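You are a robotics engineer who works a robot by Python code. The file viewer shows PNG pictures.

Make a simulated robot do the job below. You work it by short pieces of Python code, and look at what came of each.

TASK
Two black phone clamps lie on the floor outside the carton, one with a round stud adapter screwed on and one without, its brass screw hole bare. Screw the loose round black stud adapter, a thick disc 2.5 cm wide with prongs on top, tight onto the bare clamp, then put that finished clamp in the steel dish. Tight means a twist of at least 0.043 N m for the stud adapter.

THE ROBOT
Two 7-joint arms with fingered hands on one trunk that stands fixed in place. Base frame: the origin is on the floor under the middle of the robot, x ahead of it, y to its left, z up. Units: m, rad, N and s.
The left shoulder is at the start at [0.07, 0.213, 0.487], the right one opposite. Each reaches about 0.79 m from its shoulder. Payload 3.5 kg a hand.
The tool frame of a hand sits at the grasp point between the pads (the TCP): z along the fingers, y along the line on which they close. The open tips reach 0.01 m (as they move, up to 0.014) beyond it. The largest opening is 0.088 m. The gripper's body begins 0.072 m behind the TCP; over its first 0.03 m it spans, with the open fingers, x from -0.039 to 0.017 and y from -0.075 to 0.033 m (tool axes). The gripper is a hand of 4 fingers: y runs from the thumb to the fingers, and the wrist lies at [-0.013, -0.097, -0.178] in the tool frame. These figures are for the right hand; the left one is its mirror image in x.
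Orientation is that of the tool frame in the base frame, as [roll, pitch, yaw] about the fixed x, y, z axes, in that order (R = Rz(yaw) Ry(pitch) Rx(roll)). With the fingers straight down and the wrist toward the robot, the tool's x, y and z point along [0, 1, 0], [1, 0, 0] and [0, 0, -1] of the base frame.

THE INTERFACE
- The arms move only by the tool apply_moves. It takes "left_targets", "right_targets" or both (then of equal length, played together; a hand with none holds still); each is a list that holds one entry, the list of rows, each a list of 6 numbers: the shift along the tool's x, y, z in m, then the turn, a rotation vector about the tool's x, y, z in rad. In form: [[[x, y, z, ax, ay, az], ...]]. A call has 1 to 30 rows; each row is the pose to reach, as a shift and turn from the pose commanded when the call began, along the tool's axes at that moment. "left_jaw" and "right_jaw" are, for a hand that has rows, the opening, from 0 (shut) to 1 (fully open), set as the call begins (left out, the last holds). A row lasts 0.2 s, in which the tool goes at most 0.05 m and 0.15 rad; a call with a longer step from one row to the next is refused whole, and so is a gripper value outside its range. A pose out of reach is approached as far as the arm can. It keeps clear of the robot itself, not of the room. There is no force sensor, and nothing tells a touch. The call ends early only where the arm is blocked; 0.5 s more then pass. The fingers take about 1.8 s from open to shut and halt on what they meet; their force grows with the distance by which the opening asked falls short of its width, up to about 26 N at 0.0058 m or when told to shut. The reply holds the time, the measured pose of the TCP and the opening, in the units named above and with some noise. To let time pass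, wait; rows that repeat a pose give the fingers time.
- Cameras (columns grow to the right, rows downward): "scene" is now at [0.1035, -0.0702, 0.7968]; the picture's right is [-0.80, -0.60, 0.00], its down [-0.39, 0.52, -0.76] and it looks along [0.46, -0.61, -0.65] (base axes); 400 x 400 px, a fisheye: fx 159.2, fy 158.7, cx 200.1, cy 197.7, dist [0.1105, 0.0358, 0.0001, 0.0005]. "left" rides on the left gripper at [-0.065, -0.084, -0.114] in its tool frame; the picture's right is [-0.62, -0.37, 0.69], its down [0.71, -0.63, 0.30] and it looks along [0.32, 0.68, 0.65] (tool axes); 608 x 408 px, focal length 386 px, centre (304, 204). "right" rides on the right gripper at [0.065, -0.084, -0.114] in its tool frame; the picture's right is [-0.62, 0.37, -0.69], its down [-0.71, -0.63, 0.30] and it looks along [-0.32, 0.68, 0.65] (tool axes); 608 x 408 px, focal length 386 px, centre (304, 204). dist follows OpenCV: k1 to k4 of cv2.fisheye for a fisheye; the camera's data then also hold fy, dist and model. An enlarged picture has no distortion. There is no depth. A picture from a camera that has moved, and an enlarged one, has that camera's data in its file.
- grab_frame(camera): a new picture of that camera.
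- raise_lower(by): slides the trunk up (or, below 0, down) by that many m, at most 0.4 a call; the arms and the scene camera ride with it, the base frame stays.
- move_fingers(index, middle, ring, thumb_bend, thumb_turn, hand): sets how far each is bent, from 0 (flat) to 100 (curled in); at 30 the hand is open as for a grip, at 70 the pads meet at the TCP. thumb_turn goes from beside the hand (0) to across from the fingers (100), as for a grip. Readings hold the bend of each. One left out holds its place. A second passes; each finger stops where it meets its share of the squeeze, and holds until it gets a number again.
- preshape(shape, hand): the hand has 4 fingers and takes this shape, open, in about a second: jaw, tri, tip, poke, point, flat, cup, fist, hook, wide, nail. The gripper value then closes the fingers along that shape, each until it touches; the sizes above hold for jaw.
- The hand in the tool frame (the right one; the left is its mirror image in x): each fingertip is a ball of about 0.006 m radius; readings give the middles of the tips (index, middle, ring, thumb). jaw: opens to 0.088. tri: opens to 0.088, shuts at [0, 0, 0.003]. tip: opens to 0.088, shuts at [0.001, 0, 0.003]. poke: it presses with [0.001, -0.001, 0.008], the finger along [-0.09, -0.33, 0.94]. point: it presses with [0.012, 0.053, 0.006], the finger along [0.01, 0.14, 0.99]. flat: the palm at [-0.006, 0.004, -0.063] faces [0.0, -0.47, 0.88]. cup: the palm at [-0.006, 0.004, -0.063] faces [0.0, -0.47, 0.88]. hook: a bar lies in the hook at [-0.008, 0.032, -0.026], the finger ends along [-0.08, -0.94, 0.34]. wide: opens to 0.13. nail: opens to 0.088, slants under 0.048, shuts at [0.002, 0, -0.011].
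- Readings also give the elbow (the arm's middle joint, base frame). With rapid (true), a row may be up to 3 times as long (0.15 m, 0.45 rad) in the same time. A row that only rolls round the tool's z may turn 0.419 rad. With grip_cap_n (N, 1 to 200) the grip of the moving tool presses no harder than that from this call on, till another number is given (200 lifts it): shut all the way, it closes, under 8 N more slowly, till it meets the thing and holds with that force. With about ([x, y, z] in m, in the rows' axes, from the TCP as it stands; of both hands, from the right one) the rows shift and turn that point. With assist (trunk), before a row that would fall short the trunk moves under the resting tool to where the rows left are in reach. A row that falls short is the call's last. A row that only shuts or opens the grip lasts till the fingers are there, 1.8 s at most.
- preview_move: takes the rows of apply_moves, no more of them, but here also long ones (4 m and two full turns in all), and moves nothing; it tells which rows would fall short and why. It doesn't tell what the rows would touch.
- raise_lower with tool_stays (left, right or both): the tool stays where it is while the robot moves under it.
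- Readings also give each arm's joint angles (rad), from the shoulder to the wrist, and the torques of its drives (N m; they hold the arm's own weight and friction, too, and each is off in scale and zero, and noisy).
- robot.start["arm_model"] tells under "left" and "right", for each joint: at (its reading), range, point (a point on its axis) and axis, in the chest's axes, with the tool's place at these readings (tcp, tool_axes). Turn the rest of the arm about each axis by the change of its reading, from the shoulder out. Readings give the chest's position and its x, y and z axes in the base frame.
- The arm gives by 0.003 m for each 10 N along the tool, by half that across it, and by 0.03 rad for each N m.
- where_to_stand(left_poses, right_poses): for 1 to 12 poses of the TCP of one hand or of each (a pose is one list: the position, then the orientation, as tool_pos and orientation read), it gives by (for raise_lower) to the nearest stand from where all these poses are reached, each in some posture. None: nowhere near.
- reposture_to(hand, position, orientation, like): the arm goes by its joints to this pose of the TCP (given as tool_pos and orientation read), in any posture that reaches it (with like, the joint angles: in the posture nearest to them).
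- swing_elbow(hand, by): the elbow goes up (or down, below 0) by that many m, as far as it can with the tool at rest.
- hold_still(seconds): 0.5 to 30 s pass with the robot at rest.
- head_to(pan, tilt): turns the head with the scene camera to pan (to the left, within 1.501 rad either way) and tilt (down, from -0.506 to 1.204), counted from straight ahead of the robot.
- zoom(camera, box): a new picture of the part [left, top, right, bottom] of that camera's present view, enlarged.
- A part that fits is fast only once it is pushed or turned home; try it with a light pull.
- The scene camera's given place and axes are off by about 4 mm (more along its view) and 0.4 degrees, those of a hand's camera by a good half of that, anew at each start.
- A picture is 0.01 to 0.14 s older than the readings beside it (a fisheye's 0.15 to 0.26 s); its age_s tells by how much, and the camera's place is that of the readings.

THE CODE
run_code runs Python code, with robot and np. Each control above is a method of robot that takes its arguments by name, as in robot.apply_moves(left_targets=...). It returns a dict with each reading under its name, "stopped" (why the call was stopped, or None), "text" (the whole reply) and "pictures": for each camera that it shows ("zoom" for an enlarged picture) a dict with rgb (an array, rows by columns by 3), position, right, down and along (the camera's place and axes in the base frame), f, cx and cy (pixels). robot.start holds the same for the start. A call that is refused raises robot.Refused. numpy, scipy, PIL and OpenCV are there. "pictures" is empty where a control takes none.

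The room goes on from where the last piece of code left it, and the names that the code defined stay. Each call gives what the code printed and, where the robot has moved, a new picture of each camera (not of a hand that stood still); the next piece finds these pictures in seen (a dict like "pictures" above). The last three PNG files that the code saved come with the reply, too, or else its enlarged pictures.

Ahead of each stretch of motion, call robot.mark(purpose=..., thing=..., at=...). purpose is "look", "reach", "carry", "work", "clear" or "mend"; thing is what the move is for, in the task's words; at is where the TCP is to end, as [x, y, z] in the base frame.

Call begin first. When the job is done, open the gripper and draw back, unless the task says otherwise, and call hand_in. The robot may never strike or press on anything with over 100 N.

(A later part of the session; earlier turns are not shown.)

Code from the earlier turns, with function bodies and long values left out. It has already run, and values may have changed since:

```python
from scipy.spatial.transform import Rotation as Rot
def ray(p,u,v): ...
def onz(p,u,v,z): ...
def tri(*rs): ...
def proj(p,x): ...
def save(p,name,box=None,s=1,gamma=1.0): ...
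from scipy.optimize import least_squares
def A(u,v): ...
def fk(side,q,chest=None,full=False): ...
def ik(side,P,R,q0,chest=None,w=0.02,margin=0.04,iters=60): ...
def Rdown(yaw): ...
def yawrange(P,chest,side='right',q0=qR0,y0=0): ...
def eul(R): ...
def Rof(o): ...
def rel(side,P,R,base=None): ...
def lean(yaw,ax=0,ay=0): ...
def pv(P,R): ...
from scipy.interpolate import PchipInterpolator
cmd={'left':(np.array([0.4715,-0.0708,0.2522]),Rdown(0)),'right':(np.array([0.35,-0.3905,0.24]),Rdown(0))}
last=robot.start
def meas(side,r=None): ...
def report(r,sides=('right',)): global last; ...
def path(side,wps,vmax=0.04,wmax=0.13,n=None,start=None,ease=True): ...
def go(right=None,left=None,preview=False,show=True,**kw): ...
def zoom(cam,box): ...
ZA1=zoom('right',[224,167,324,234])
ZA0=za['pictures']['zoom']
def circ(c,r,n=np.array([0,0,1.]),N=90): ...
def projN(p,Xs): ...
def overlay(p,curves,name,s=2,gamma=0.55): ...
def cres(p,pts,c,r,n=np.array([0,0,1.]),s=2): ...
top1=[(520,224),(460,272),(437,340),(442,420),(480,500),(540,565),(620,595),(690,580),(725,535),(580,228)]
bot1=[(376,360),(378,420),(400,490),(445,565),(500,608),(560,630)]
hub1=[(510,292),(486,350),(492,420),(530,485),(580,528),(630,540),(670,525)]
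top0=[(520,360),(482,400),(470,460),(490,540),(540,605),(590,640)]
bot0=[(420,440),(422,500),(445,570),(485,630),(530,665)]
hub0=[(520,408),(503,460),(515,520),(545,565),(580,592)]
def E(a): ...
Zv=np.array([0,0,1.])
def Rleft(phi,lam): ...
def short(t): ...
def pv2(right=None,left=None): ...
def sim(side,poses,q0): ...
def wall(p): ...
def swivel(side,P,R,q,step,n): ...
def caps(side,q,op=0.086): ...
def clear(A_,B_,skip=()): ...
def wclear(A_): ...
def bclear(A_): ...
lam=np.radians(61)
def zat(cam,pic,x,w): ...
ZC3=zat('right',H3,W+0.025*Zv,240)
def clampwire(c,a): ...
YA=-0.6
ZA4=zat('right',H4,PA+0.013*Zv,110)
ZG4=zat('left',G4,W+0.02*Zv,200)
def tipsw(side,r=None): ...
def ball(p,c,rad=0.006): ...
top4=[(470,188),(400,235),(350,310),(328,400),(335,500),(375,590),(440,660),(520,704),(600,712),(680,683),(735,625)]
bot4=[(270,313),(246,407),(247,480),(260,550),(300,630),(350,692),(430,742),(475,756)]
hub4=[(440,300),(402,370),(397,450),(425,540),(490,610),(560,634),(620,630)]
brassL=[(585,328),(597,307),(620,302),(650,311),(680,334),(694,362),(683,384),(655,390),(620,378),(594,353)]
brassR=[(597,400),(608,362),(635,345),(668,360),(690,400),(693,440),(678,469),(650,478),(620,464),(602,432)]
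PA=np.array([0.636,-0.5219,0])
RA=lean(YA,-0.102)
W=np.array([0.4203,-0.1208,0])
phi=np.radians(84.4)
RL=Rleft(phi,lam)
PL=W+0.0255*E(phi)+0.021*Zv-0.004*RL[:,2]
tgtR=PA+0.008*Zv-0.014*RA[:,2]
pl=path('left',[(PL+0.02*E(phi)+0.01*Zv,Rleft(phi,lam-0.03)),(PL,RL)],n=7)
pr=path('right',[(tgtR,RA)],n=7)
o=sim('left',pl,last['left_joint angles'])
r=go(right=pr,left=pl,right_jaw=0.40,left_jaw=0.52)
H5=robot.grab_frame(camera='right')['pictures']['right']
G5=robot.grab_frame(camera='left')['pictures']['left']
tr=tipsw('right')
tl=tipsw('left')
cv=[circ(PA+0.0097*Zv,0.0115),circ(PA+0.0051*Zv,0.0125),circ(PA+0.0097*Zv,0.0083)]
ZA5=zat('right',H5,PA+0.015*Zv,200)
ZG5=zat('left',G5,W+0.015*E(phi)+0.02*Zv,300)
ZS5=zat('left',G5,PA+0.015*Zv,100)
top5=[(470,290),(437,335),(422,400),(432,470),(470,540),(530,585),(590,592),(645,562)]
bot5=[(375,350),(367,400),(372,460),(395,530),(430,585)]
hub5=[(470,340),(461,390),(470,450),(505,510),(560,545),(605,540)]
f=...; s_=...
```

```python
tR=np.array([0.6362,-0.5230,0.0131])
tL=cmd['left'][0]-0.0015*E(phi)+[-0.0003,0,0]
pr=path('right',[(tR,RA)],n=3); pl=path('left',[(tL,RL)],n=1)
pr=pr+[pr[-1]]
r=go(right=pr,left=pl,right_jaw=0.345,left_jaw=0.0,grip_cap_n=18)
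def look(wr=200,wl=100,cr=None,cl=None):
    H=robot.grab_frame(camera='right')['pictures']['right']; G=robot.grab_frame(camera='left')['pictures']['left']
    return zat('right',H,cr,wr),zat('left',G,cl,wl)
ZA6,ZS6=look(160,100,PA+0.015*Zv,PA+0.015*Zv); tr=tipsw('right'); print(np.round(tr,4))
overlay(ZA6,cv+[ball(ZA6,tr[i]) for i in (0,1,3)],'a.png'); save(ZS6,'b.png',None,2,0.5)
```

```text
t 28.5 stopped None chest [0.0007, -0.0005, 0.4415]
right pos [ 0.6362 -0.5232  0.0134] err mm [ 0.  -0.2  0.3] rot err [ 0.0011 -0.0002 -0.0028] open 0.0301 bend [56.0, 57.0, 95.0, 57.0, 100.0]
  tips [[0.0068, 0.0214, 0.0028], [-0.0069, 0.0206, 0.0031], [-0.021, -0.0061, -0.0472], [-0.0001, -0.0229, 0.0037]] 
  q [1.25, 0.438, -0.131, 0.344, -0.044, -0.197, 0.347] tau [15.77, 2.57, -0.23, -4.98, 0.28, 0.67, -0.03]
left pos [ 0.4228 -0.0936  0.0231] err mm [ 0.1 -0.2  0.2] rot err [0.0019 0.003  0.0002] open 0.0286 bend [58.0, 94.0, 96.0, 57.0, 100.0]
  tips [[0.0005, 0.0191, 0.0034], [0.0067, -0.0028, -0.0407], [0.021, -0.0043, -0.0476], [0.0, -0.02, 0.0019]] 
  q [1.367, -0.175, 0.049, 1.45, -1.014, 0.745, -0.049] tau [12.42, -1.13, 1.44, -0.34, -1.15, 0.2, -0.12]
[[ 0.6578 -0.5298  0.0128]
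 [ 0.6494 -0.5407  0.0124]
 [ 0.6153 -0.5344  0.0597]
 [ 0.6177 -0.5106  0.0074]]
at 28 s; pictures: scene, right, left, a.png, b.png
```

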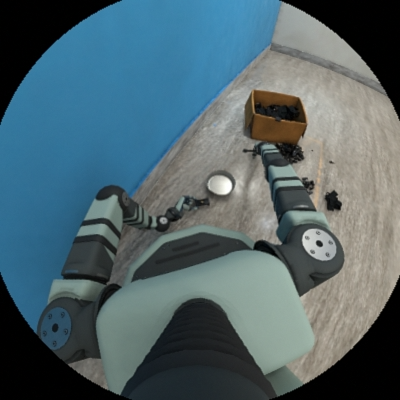

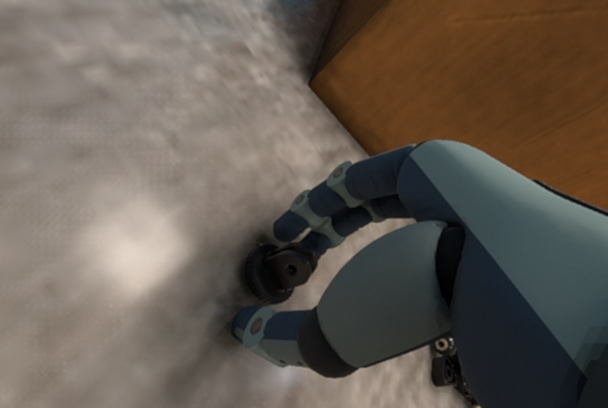

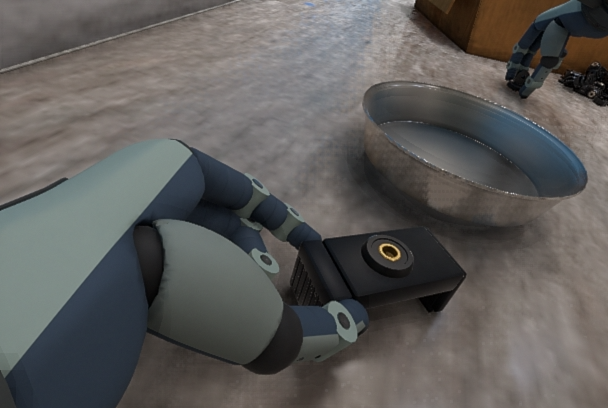

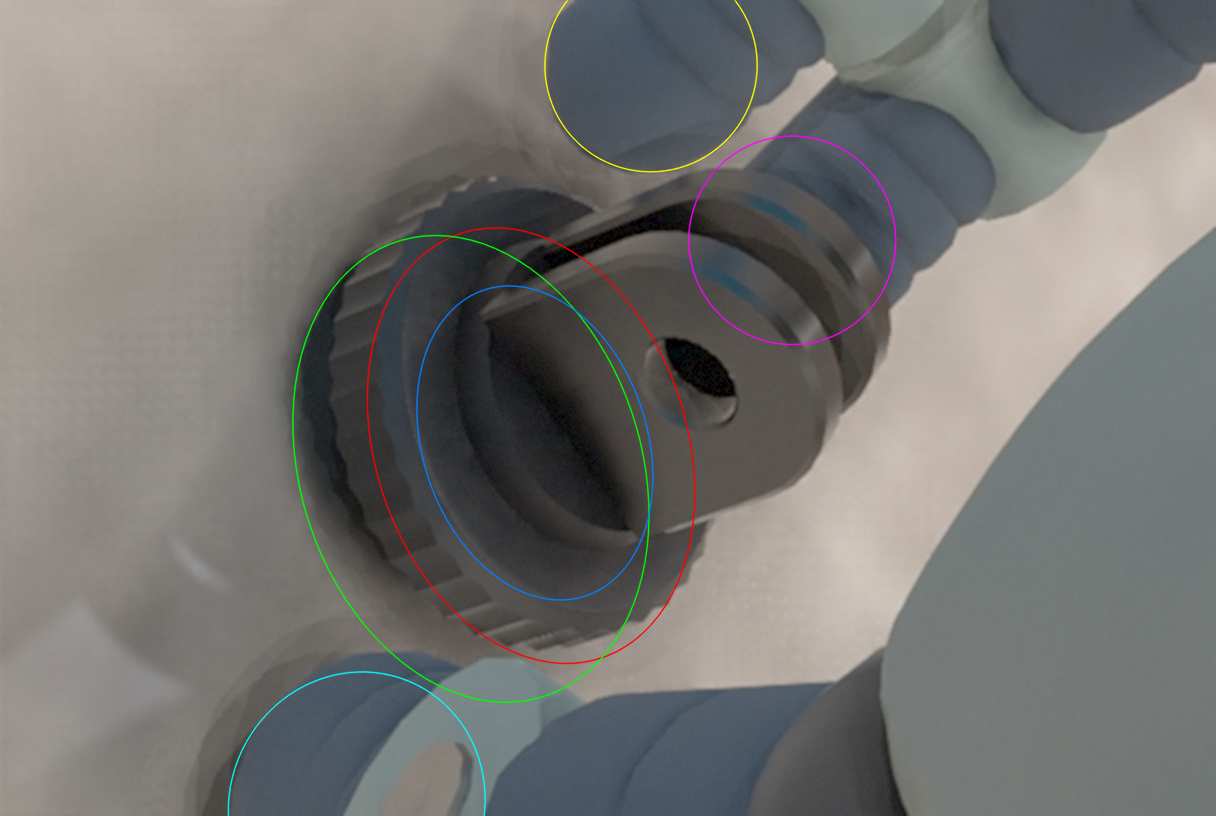

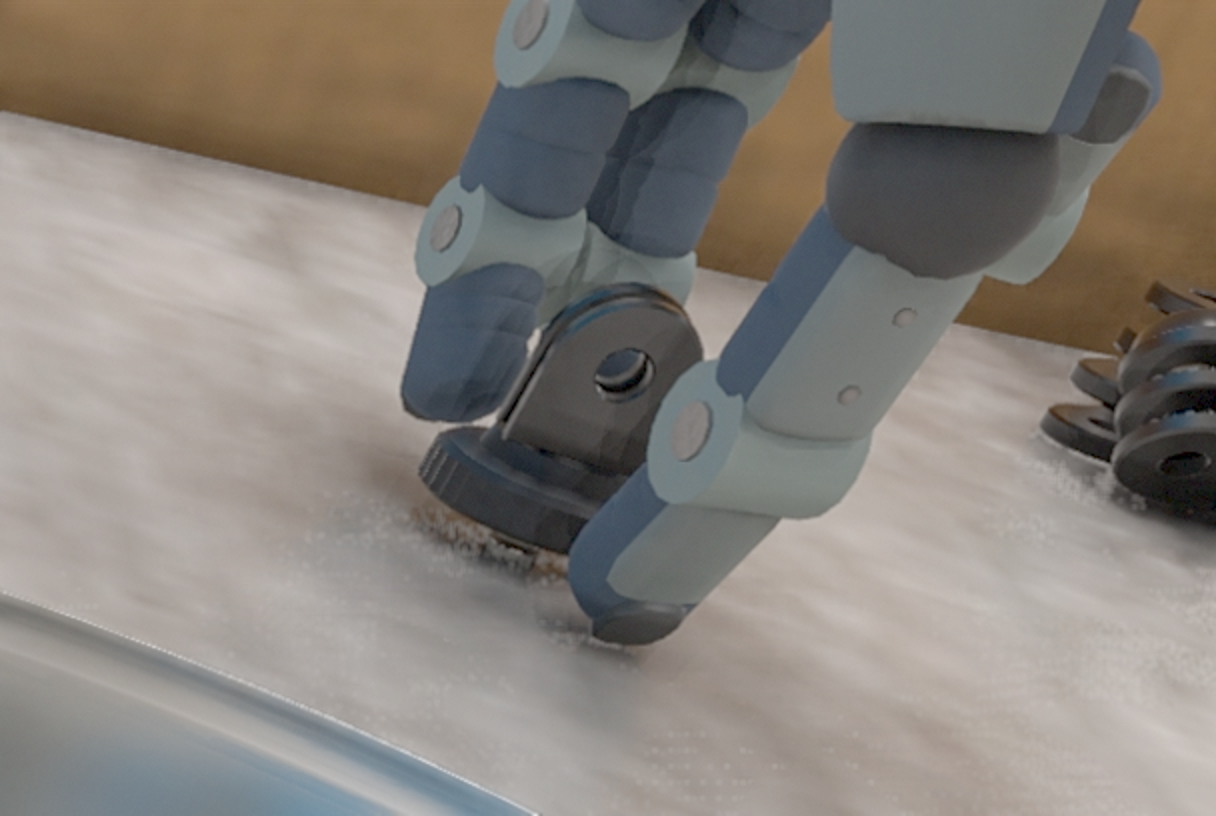

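```python
ZA6b,ZS6b=look(130,100,PA+0.013*Zv+0.002*RA[:,1],PA+0.015*Zv)
def discfit(p,top,hub,bot,c0,zfix=None,n0=(0,0)):
    def f(v):
        n=np.array([v[3],v[4],1.]); n/=np.linalg.norm(n); c=np.array(v[:3])
        out=np.r_[cres(p,top,c,0.0115,n),cres(p,hub,c,0.0083,n),cres(p,bot,c-0.0046*n,0.0125,n)]
        if zfix is not None: out=np.r_[out,(v[2]-zfix)*3000]
        return out
    s=least_squares(f,[*c0,*n0],x_scale=[.001,.001,.001,.02,.02]); return s
top6=[(490,190),(440,235),(410,305),(404,380),(425,470),(470,545),(530,590),(590,600),(660,570)]
hub6=[(485,285),(460,330),(458,400),(485,470),(540,525),(595,546),(635,540)]
bot6=[(345,275),(330,340),(333,430),(360,520),(410,585),(480,635)]
s_=discfit(ZA6,top6,hub6,bot6,PA+0.0097*Zv,0.0097); print(s_.x.round(4),np.abs(s_.fun).max())
P,R=meas('right'); print('in tool',(R.T@(s_.x[:3]-P)).round(4))
def discwire(c,n=(0,0)):
    n=np.array([n[0],n[1],1.]); n/=np.linalg.norm(n); c=np.array(c)
    return [circ(c,0.0115,n),circ(c-0.0046*n,0.0125,n),circ(c,0.0083,n),circ(c-0.0097*n,0.003,n)]
overlay(ZA6b,discwire(s_.x[:3],s_.x[3:]),'a.png',gamma=0.45); overlay(ZS6b,discwire(s_.x[:3],s_.x[3:])+[ball(ZS6b,tr[i]) for i in (0,1,3)],'b.png',gamma=0.45)
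```

```text
[ 0.6392 -0.5246  0.0097 -0.0882  0.0033] 0.6581024733327661
in tool [0.0005 0.0028 0.004 ]
at 28 s; pictures: a.png, b.png
```

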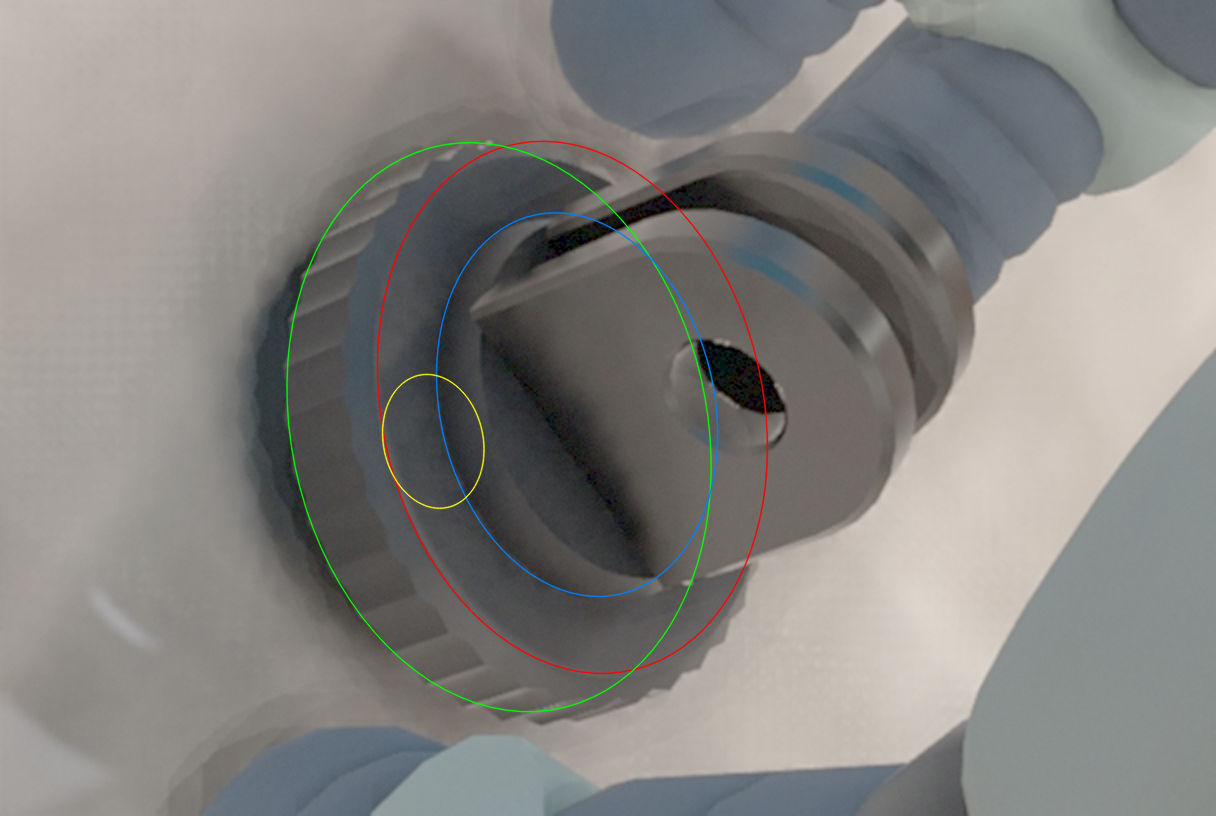

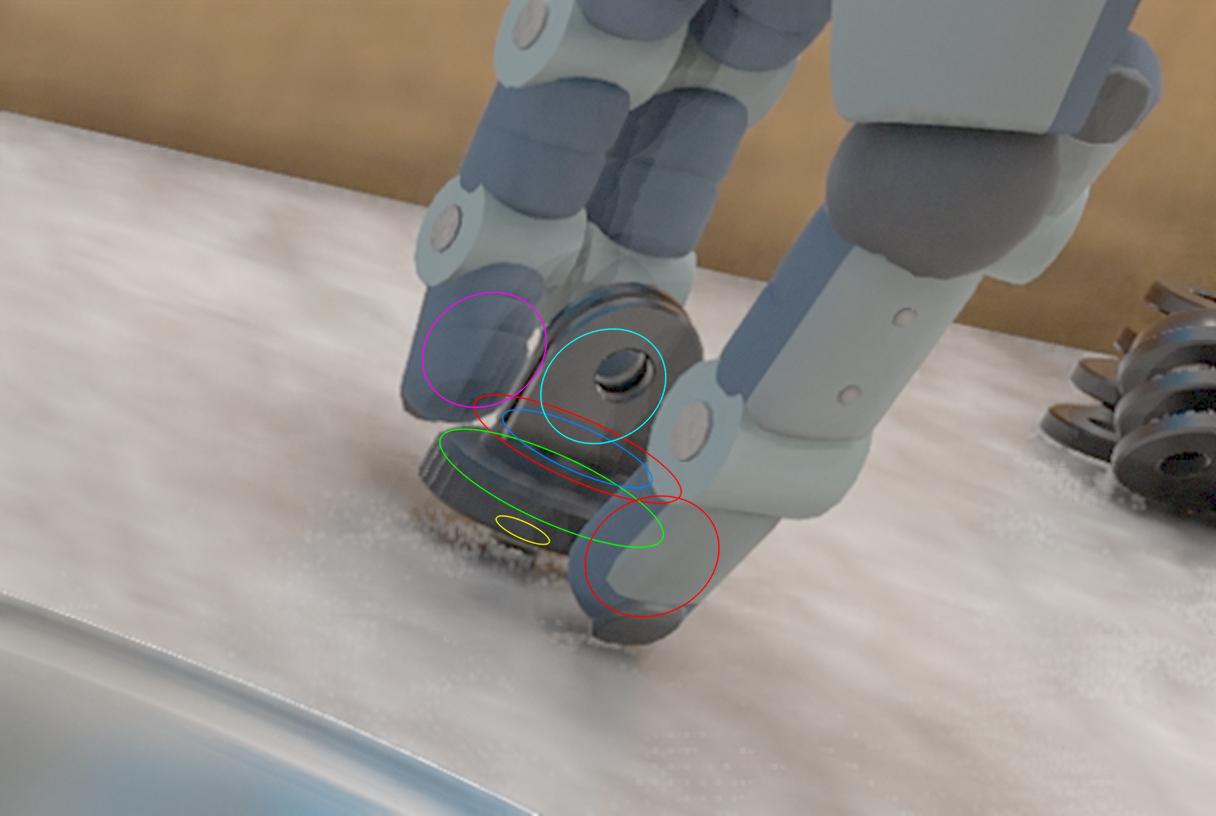

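```python
s_=least_squares(lambda v: np.r_[cres(ZA6,top6,[*v,0.0097],0.0115),cres(ZA6,hub6,[*v,0.0097],0.0083),cres(ZA6,bot6,[*v,0.0051],0.0125)],[0.639,-0.524],x_scale=0.001)
print(s_.x.round(4),np.abs(s_.fun).max()); PA2=np.array([*s_.x,0])
# prong hole on near face from the views before the nudge
print('hole',tri(ray(ZA1,700/2,400/2),ray(ZA4,668/2,440/2),ray(ZA5,645/2,417/2)))
for p_,a,b in ((ZA1,(510,372),(678,520)),(ZA4,(436,355),(640,618)),(ZA5,(487,365),(610,528)),(ZA6b,(478,315),(660,585))):
    x1=onz(p_,a[0]/2,a[1]/2,0.0118);x2=onz(p_,b[0]/2,b[1]/2,0.0118); d=x1-x2
    print(x1.round(4),x2.round(4),np.linalg.norm(d).round(4),'normal heading',(np.arctan2(d[1],d[0])-np.pi/2).round(3))
def prongwire(c,n,head,hz=0.0112,hw=0.0075,th=(0.0047,0.0017),z0=0.002):
    n=np.array([n[0],n[1],1.]); n/=np.linalg.norm(n); u=E(head); u=u-n*(u@n); u/=np.linalg.norm(u); w=np.cross(n,u); c=np.array(c); out=[]
    t=np.linspace(0,np.pi,30)
    for d in (-th[0],th[0]):
        pts=[c+u*d+w*hw+n*z0]+[c+u*d+n*hz+hw*(np.cos(a)*w+np.sin(a)*n) for a in t]+[c+u*d-w*hw+n*z0]
        out.append(np.array(pts+pts[:1]))
    out.append(circ(c-u*th[0]+n*hz,0.0026,u))
    return out
overlay(ZA6b,discwire(PA2+0.0097*Zv)+prongwire(PA2+0.0097*Zv,(0,0),-0.85),'a.png',gamma=0.45)
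overlay(ZA4,discwire([0.636,-0.5219,0.0097])+prongwire([0.636,-0.5219,0.0097],(0,0),-0.85),'b.png',gamma=0.45)
```

```text
[ 0.6389 -0.5244] 0.8867274177589649
hole (array([ 0.6326907 , -0.51717181,  0.02322895]), [0.0002931708474670775, 0.0003807339640909654, 0.0003819571495869623])
[ 0.6386 -0.5149  0.0118] [ 0.6285 -0.5246  0.0118] 0.014 normal heading -0.808
[ 0.6383 -0.5141  0.0118] [ 0.6281 -0.5242  0.0118] 0.0144 normal heading -0.79
[ 0.639  -0.5139  0.0118] [ 0.629  -0.524   0.0118] 0.0142 normal heading -0.777
[ 0.6413 -0.5169  0.0118] [ 0.6308 -0.5263  0.0118] 0.014 normal heading -0.84
at 28 s; pictures: a.png, b.png
```

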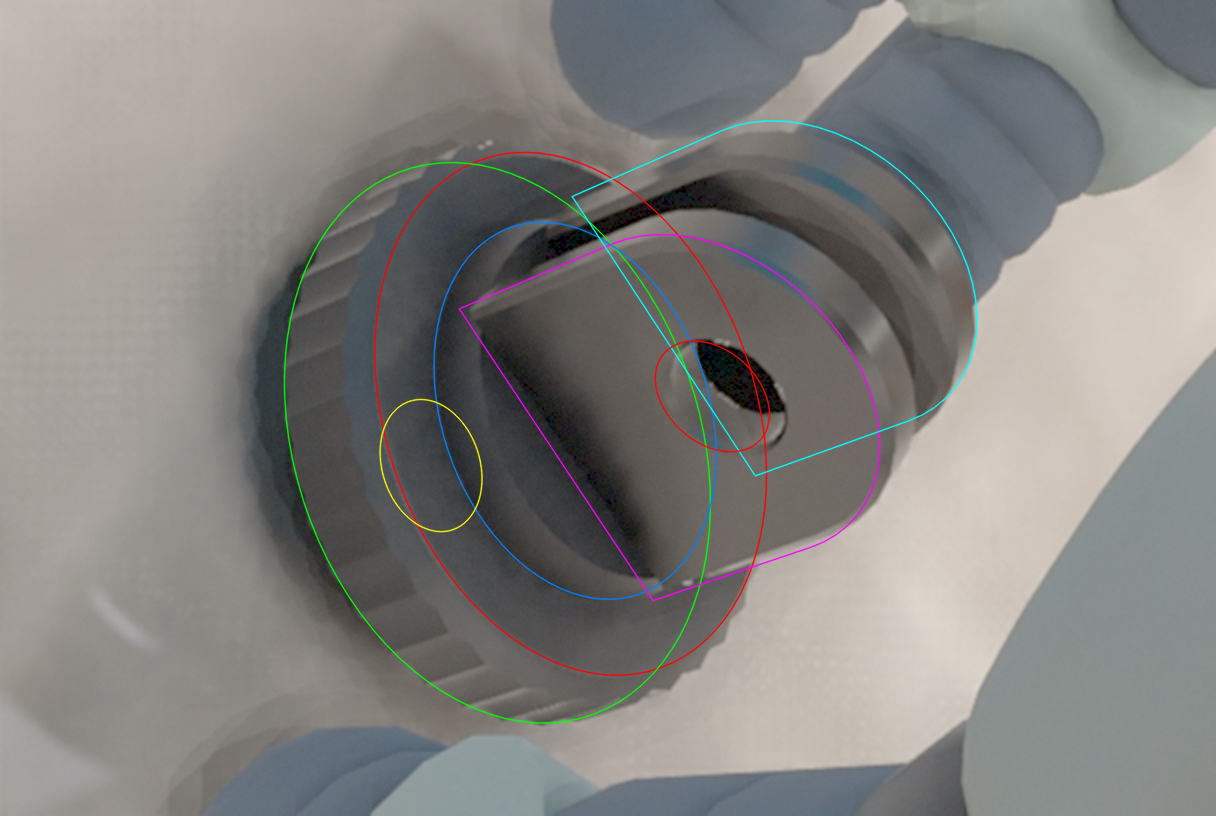

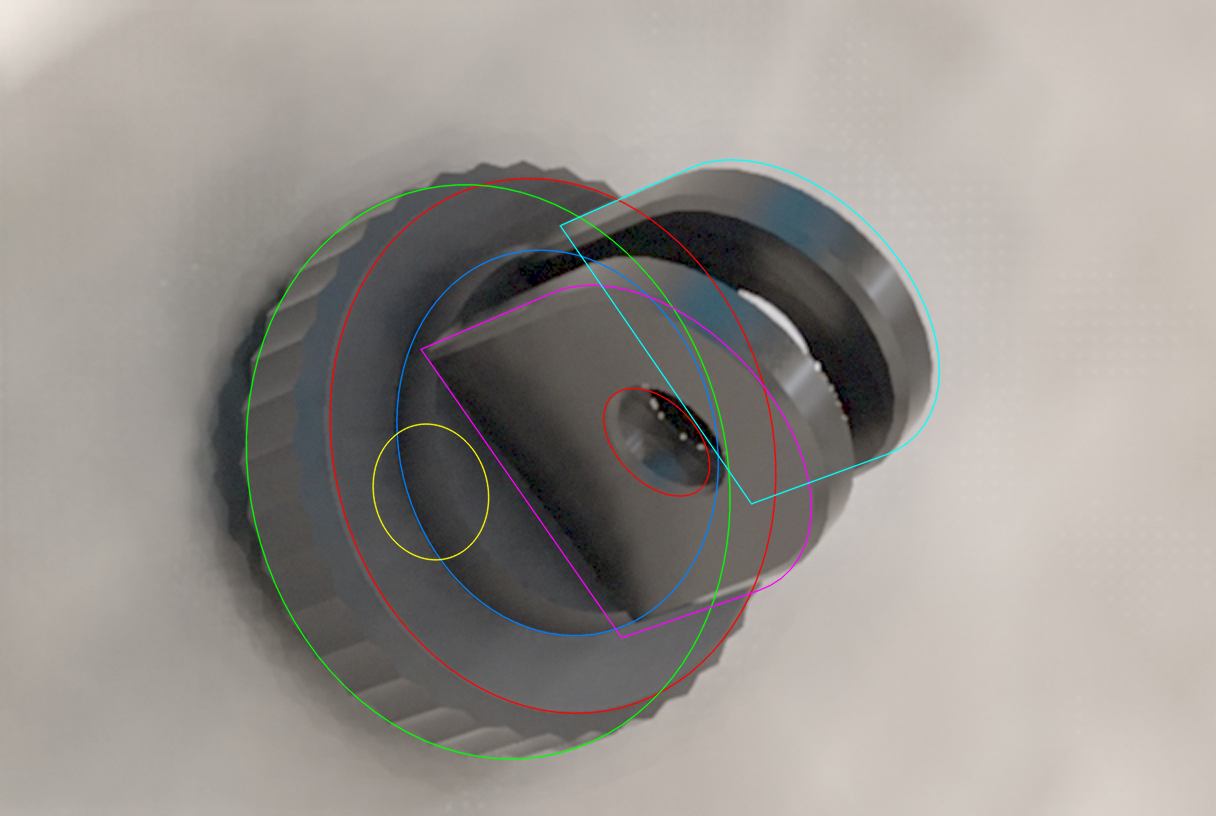

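```python
YA=-0.82; RA=lean(YA,-0.10)
tR=PA2+0.0198*Zv-RA@np.array([0,-0.0005,0.003])
print(tR)
robot.mark(purpose='reach',thing='loose round black stud adapter (by its prongs)',at=[float(v) for v in tR])
pr=path('right',[(tR,RA)],n=5)
rr=go(right=pr,preview=True)
if 'every row' in rr['text']:
    r=go(right=pr)
    ZA7,ZS7=look(160,100,PA2+0.015*Zv,PA2+0.015*Zv); tr=tipsw('right'); print(np.round(tr,4))
    overlay(ZA7,discwire(PA2+0.0097*Zv)+prongwire(PA2+0.0097*Zv,(0,0),-0.84,hz=0.0116,th=(0.0042,))+[ball(ZA7,tr[i]) for i in (0,1,3)],'a.png',gamma=0.45); save(ZS7,'b.png',None,2,0.5)
```

```text
[ 0.63903276 -0.52457825  0.02283493]
every row is in reach
right fingertips at the last pose, as now bent (base frame): [[0.658, -0.535, 0.022], [0.648, -0.545, 0.022], [0.616, -0.531, 0.069], [0.624, -0.509, 0.018]]
t 30.0 stopped None chest [0.0007, -0.0016, 0.4446]
right pos [ 0.6386 -0.5245  0.024 ] err mm [-0.4  0.1  1.2] rot err [-0.0011  0.0017  0.0012] open 0.0301 bend [56.0, 57.0, 95.0, 56.0, 100.0]
  tips [[0.0068, 0.0214, 0.0028], [-0.0069, 0.0206, 0.0031], [-0.021, -0.0061, -0.0472], [-0.0001, -0.0229, 0.0037]] 
  q [1.203, 0.372, -0.372, 0.22, 0.01, -0.372, 0.75] tau [15.13, 2.77, -0.57, -4.63, 0.6, 0.56, 0.0]
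[[ 0.6583 -0.5356  0.0233]
 [ 0.6478 -0.5444  0.023 ]
 [ 0.616  -0.5309  0.0704]
 [ 0.6232 -0.5082  0.018 ]]
at 30 s; pictures: scene, right, left, a.png, b.png
```

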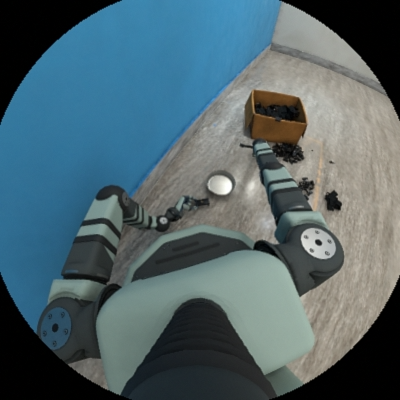

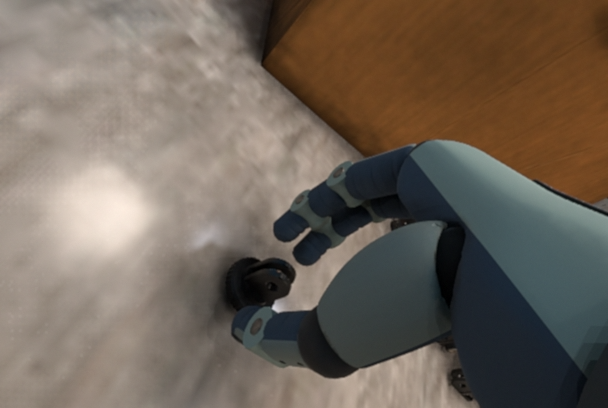

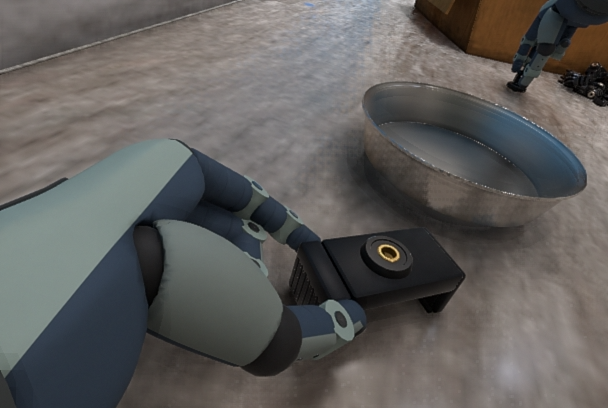

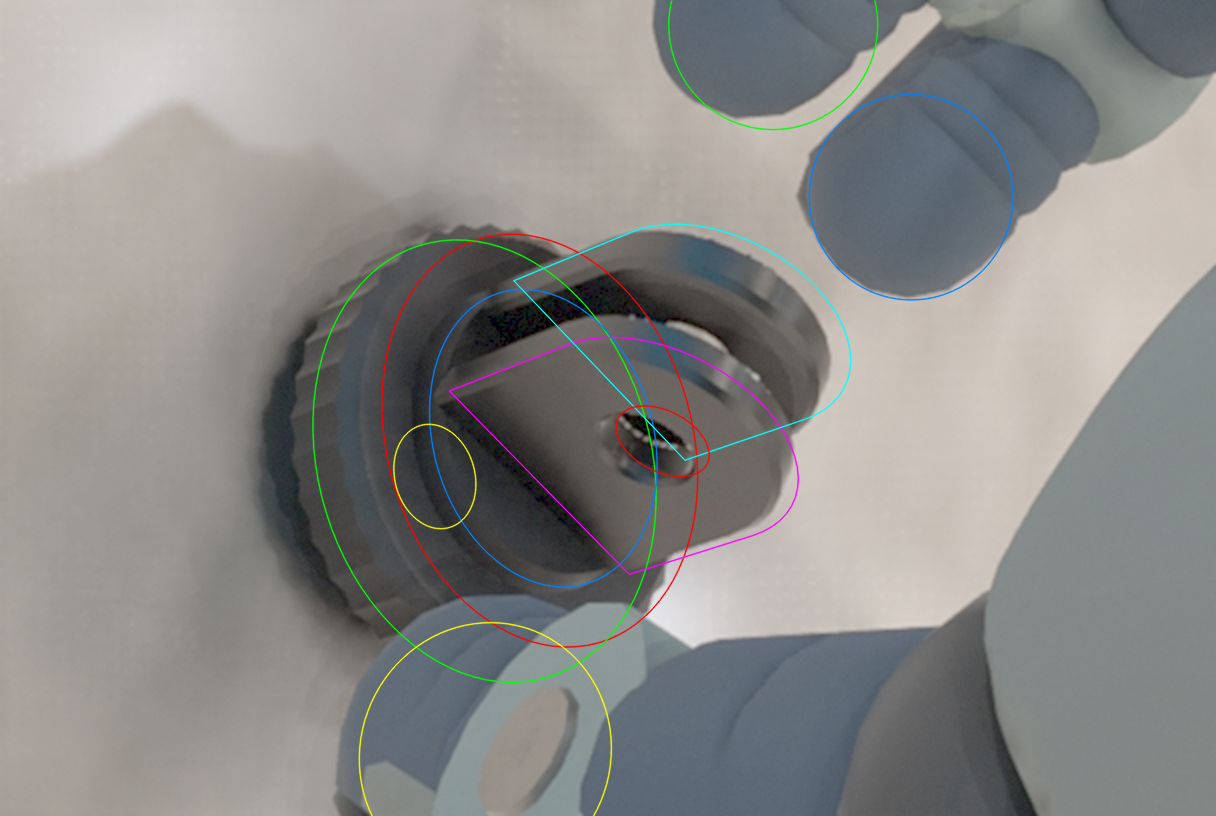

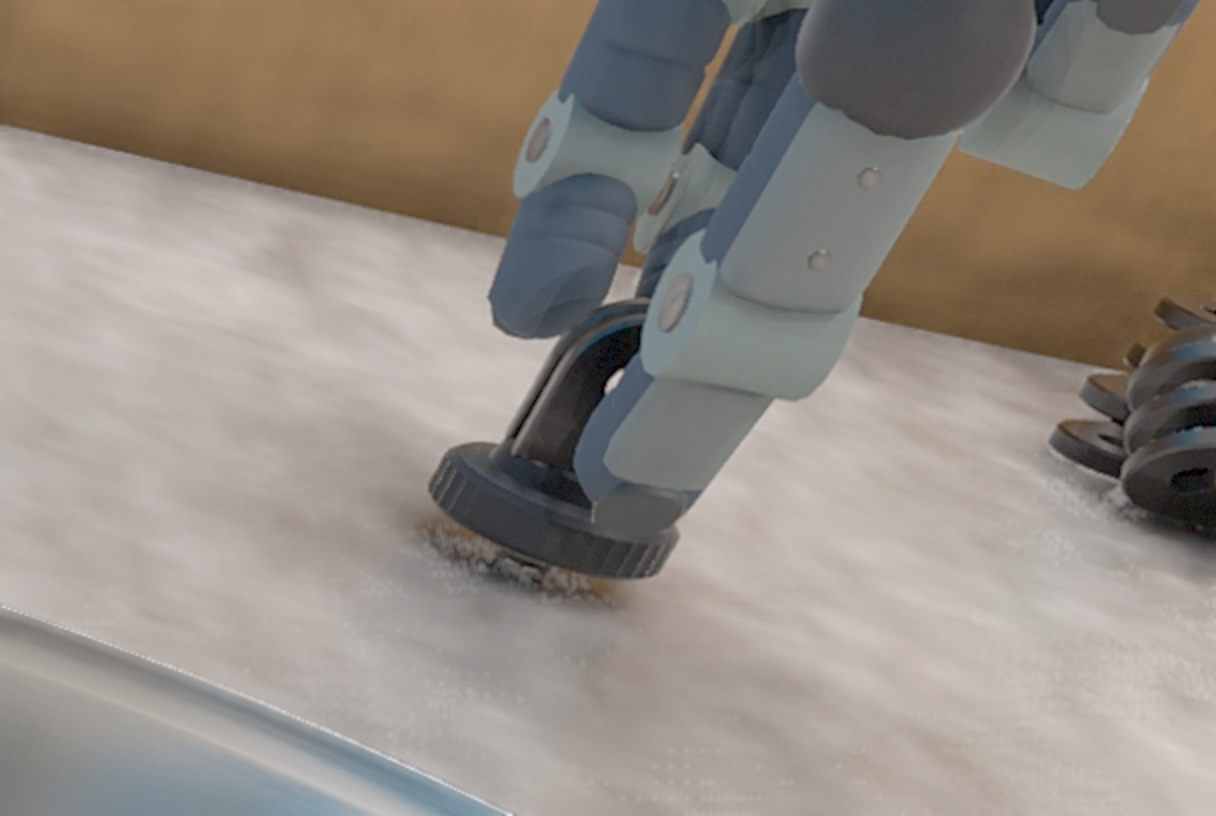

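```python
tR2=tR+[0.0003,0.0002,-0.0010]
r=go(right=[(tR2,RA)],right_jaw=0.0,grip_cap_n=7)
ZA8,ZS8=look(160,100,PA2+0.015*Zv,PA2+0.015*Zv); tr=tipsw('right'); print(np.round(tr,4))
overlay(ZA8,discwire(PA2+0.0097*Zv)+prongwire(PA2+0.0097*Zv,(0,0),-0.84,hz=0.0116,th=(0.0042,)),'a.png',gamma=0.45); save(ZS8,'b.png',None,2,0.5)
```

```text
t 30.7 stopped None chest [0.0017, -0.0001, 0.4435]
right pos [ 0.6383 -0.5239  0.0226] err mm [-1.   0.5  0.8] rot err [-0.0017  0.0039  0.0032] open 0.0167 bend [62.0, 63.0, 95.0, 63.0, 100.0]
  tips [[0.0076, 0.0147, 0.0025], [-0.0072, 0.0145, 0.0034], [-0.021, -0.0061, -0.0472], [0.0, -0.0137, 0.0033]] 
  q [1.215, 0.365, -0.421, 0.246, -0.017, -0.358, 0.798] tau [16.03, 3.39, -0.39, -4.9, 0.69, 0.5, -0.06]
[[ 0.654  -0.5295  0.0215]
 [ 0.6432 -0.5396  0.0207]
 [ 0.6158 -0.5303  0.0691]
 [ 0.6292 -0.5142  0.018 ]]
at 31 s; pictures: scene, right, a.png, b.png
```

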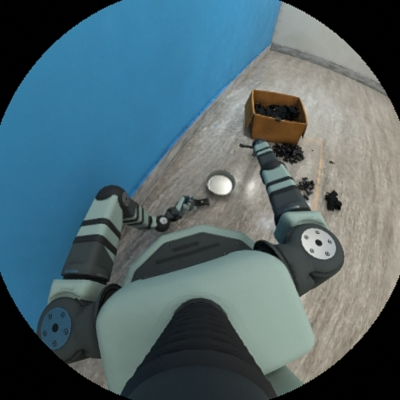

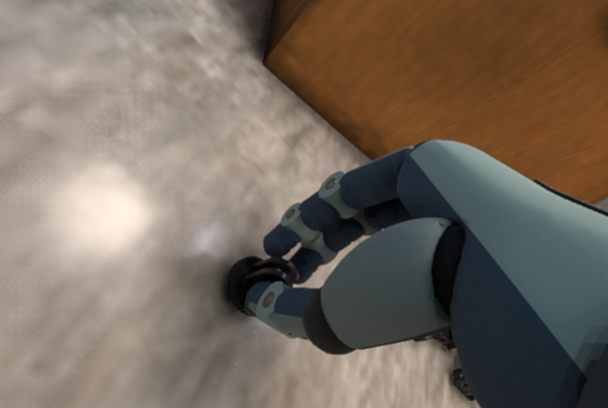

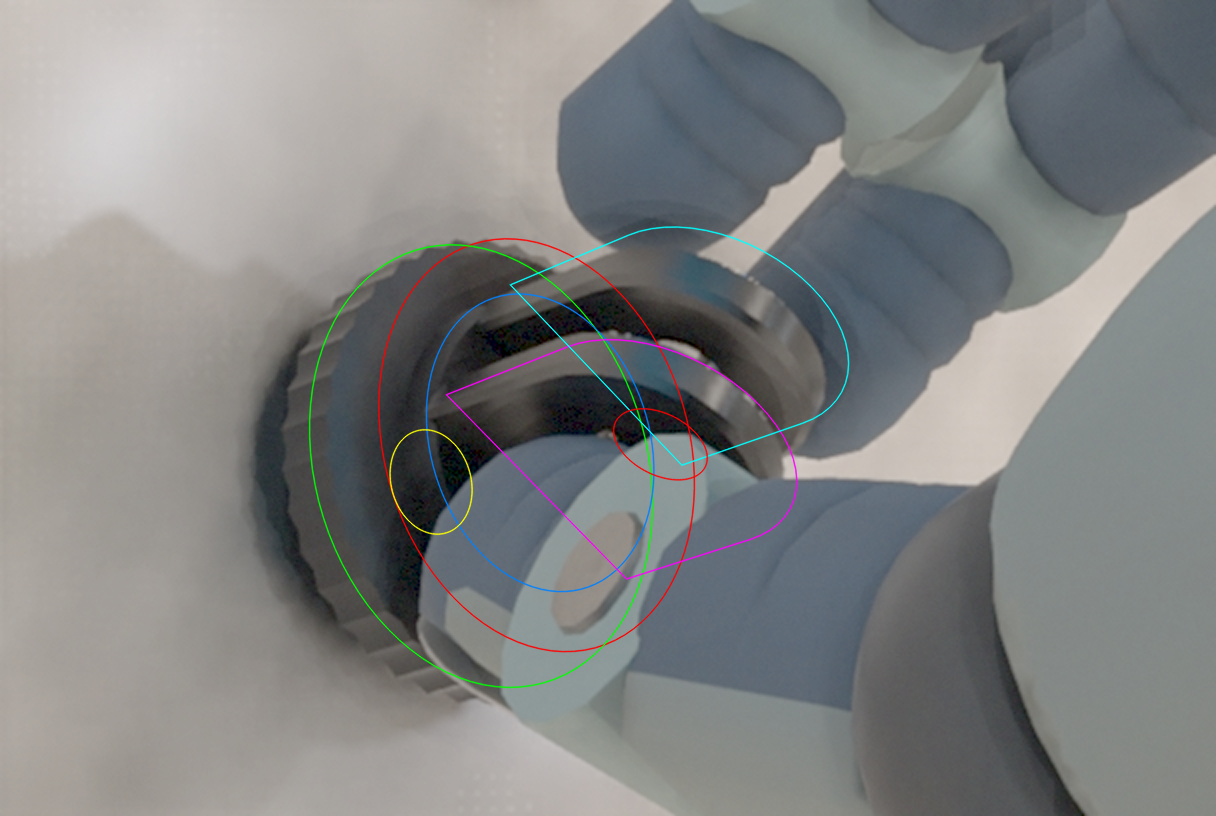

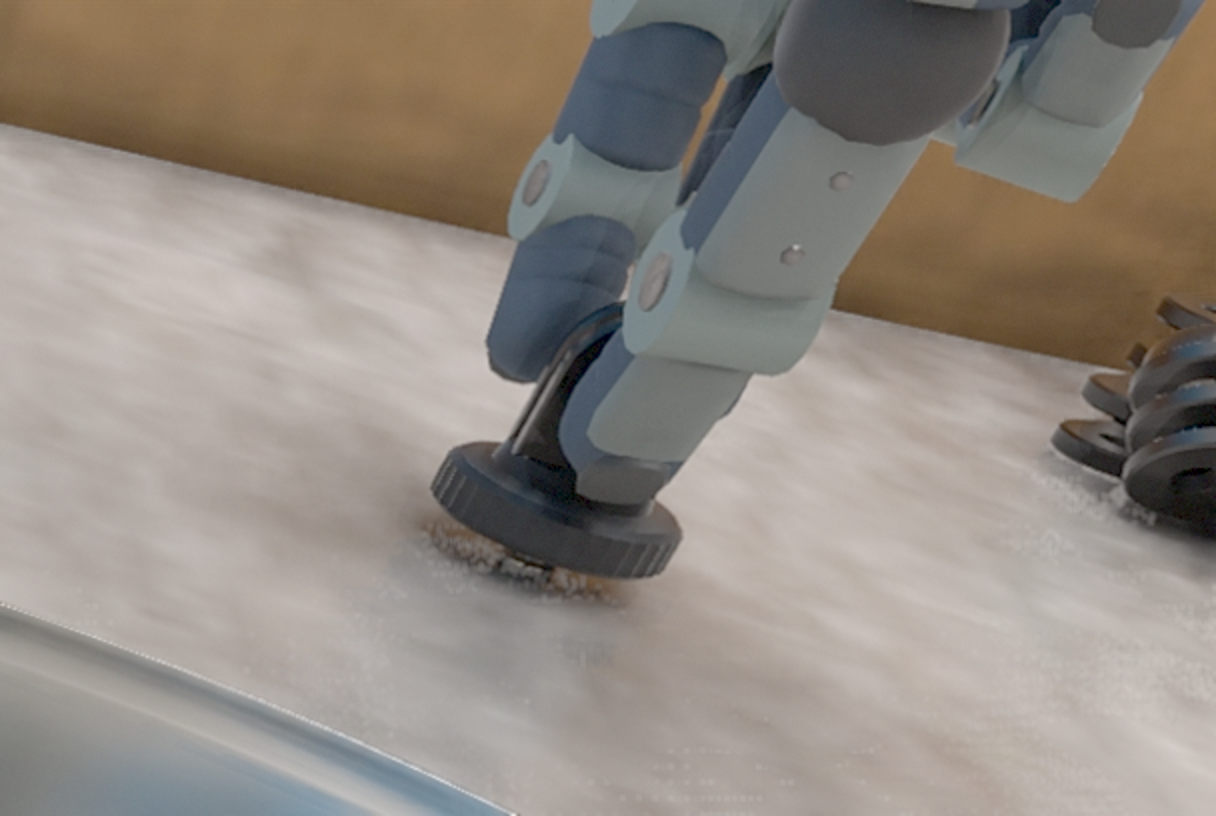

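```python
r=robot.hold_still(seconds=1.0); report(r)
ZA8,ZS8=look(160,100,PA2+0.015*Zv,PA2+0.015*Zv); tr=tipsw('right'); print(np.round(tr,4))
overlay(ZA8,discwire(PA2+0.0097*Zv)+prongwire(PA2+0.0097*Zv,(0,0),-0.84,hz=0.0116,th=(0.0042,)),'a.png',gamma=0.45); save(ZS8,'b.png',None,2,0.5)
```

```text
t 32.0 stopped None chest [0.0017, -0.0001, 0.4435]
right pos [ 0.6383 -0.5242  0.0229] err mm [-1.   0.2  1.1] rot err [-0.0017  0.0039  0.0032] open 0.0049 bend [67.0, 68.0, 98.0, 69.0, 100.0]
  tips [[0.0072, 0.0098, 0.003], [-0.0079, 0.0089, 0.0028], [-0.0213, -0.004, -0.0512], [0.0001, -0.0078, 0.0033]] 
  q [1.215, 0.367, -0.421, 0.246, -0.017, -0.358, 0.798] tau [15.78, 2.74, -0.61, -4.68, 0.66, 0.49, -0.02]
[[ 0.6504 -0.5266  0.0209]
 [ 0.6388 -0.5363  0.021 ]
 [ 0.6167 -0.5321  0.0735]
 [ 0.6333 -0.5187  0.0188]]
at 32 s; pictures: scene, right, a.png, b.png
```

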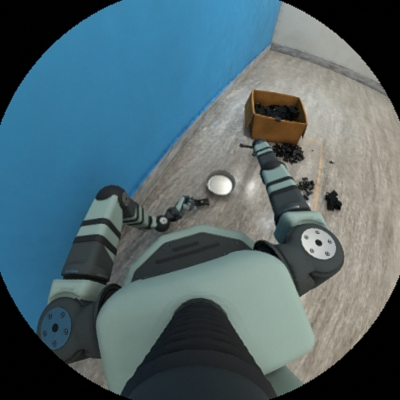

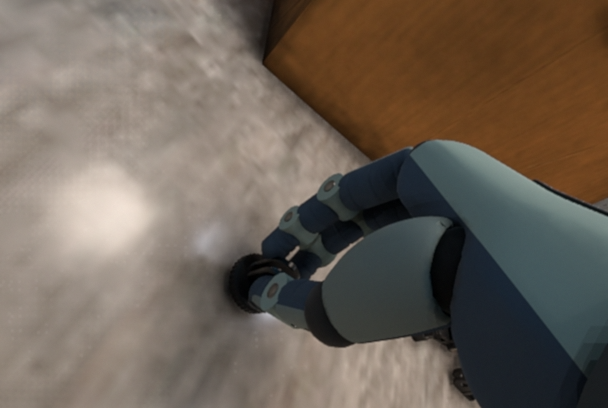

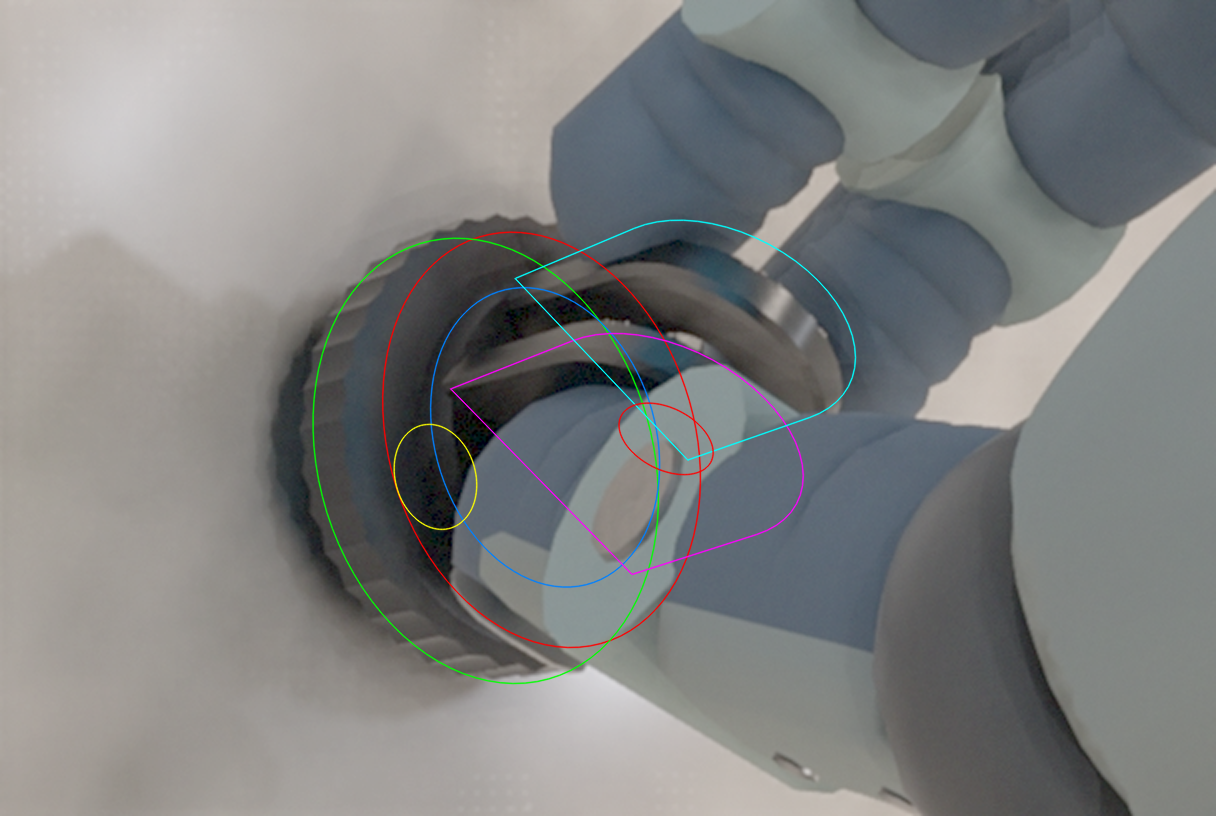

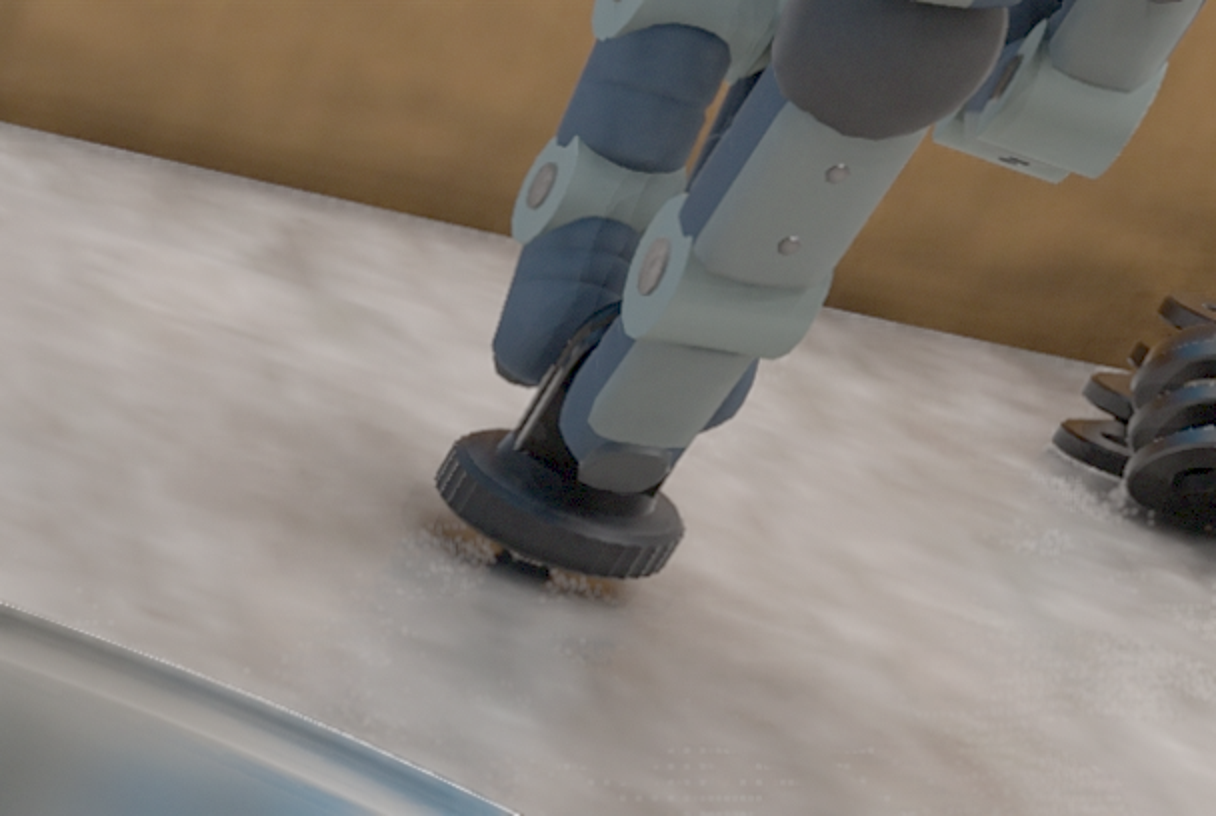

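```python
chest=np.array(last['chest position'])
Y0=2.8
p0,R0_=cmd['right']
N=28
wps=np.array([p0,p0+[-0.004,0.002,0.03],p0+[-0.04,0.04,0.075],[0.47,-0.28,0.115],[0.425,-0.15,0.112],[W[0],W[1],0.105]])
fp=PchipInterpolator([0,0.1,0.25,0.6,0.85,1.0],wps)
pr=[]
for i in range(1,N+1):
    t=i/N
    u=np.interp(t,[0,1/N,2/N,1-1/N,1],[0,0.008,0.035,0.985,1])
    pr.append((fp(t),lean(YA+(Y0-YA)*u,-0.10*max(0,1-max(0,t-0.1)/0.3))))
al=[cmd['right']]+pr
print(max(Rot.from_matrix(al[i][1].T@al[i+1][1]).magnitude() for i in range(N)),max(np.linalg.norm(al[i][0]-al[i+1][0]) for i in range(N)))
CLh=caps('left',last['left_joint angles'],0.03)
o=sim('right',pr,last['right_joint angles']); print(o[-1][0].round(2),min(clear(caps('right',x[0],0.01),CLh) for x in o[-12:]))
rr=go(right=pr,preview=True)
G=robot.grab_frame(camera='left')['pictures']['left']; print(proj(G,W+0.09*Zv),G['position'])
```

```text
0.1380733623909983 0.028079105921577124
[ 1.74 -0.32 -0.56  1.16 -1.43 -0.76 -1.77] (0.056, ('f1', 't1'))
right hand would fall short: row 24 (row 24: joint 5, 7 at its end (1 is at the shoulder); short by 0.003 m and 0.105 rad; another posture of the arm reaches the last pose; with assist the robot looks for a place from which the rows are in reach)
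right fingertips at the last pose, as now bent (base frame): [[0.408, -0.124, 0.102], [0.414, -0.11, 0.102], [0.432, -0.103, 0.156], [0.427, -0.124, 0.102]]
[451.89023471 123.33577149] [ 0.3467 -0.0167  0.1353]
at 32 s; pictures: scene
```

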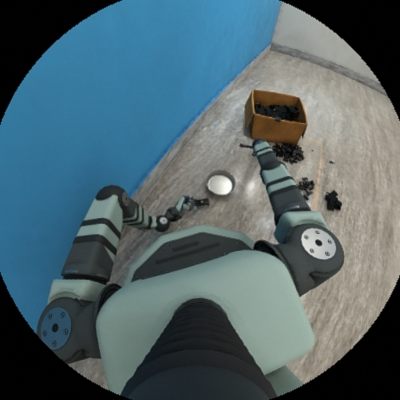

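```python
def carryA(Y0,N,zend=0.103):
    pr=[]
    wps=np.array([p0,p0+[-0.004,0.002,0.03],p0+[-0.04,0.04,0.07],[0.47,-0.28,0.105],[0.425,-0.15,zend+0.002],[W[0],W[1],zend]])
    fp=PchipInterpolator([0,0.12,0.28,0.62,0.87,1.0],wps)
    for i in range(1,N+1):
        t=i/N
        u=np.interp(t,[0,1/N,2/N,1-1/N,1],[0,0.008,0.04,0.98,1])
        pr.append((fp(t),lean(YA+(Y0-YA)*u,-0.10*max(0,1-max(0,t-0.1)/0.3))))
    return pr
for Y0,N in ((1.9,22),(2.1,23)):
    pr=carryA(Y0,N)
    for top in (2.6,2.8,3.0):
        seq=pr[1::2]+[pr[-1]]+[(W+0.075*Zv,Rdown((Y0+top)/2)),(W+0.053*Zv,Rdown(top))]+[(W+0.05*Zv,Rdown(y)) for y in (top-0.4,top-0.8,1.6,1.2,0.8,0.45,0.9,1.4,1.9,2.3,top,top-0.4,top-0.8)]
        print(Y0,top,len(seq),pv2(seq))
```

```text
1.9 2.6 27 every row is in reach
1.9 2.8 27 right hand would fall short: row 13 (row 13: joint 5, 7 at its end (1 is at the shoulder); short by 0.001 m and 0.087 rad; another posture of the arm reaches the last pose; with assist the robot looks for a place from which the rows are in reach)
1.9 3.0 27 right hand would fall short: row 16 (row 16: the arm would meet the robot's body; short by 0.0 m and 2.915 rad; another posture of the arm reaches the last pose; with assist the robot looks for a place from which the rows are in reach)
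2.1 2.6 27 right hand would fall short: row 13 (row 13: joint 5, 7 at its end (1 is at the shoulder); short by 0.001 m and 0.087 rad; another posture of the arm reaches the last pose; with assist the robot looks for a place from which the rows are in reach)
2.1 2.8 27 every row is in reach
2.1 3.0 27 right hand would fall short: row 16 (row 16: the arm would meet the robot's body; short by 0.0 m and 2.88 rad; another posture of the arm reaches the last pose; with assist the robot looks for a place from which the rows are in reach)
at 32 s; pictures: scene
```

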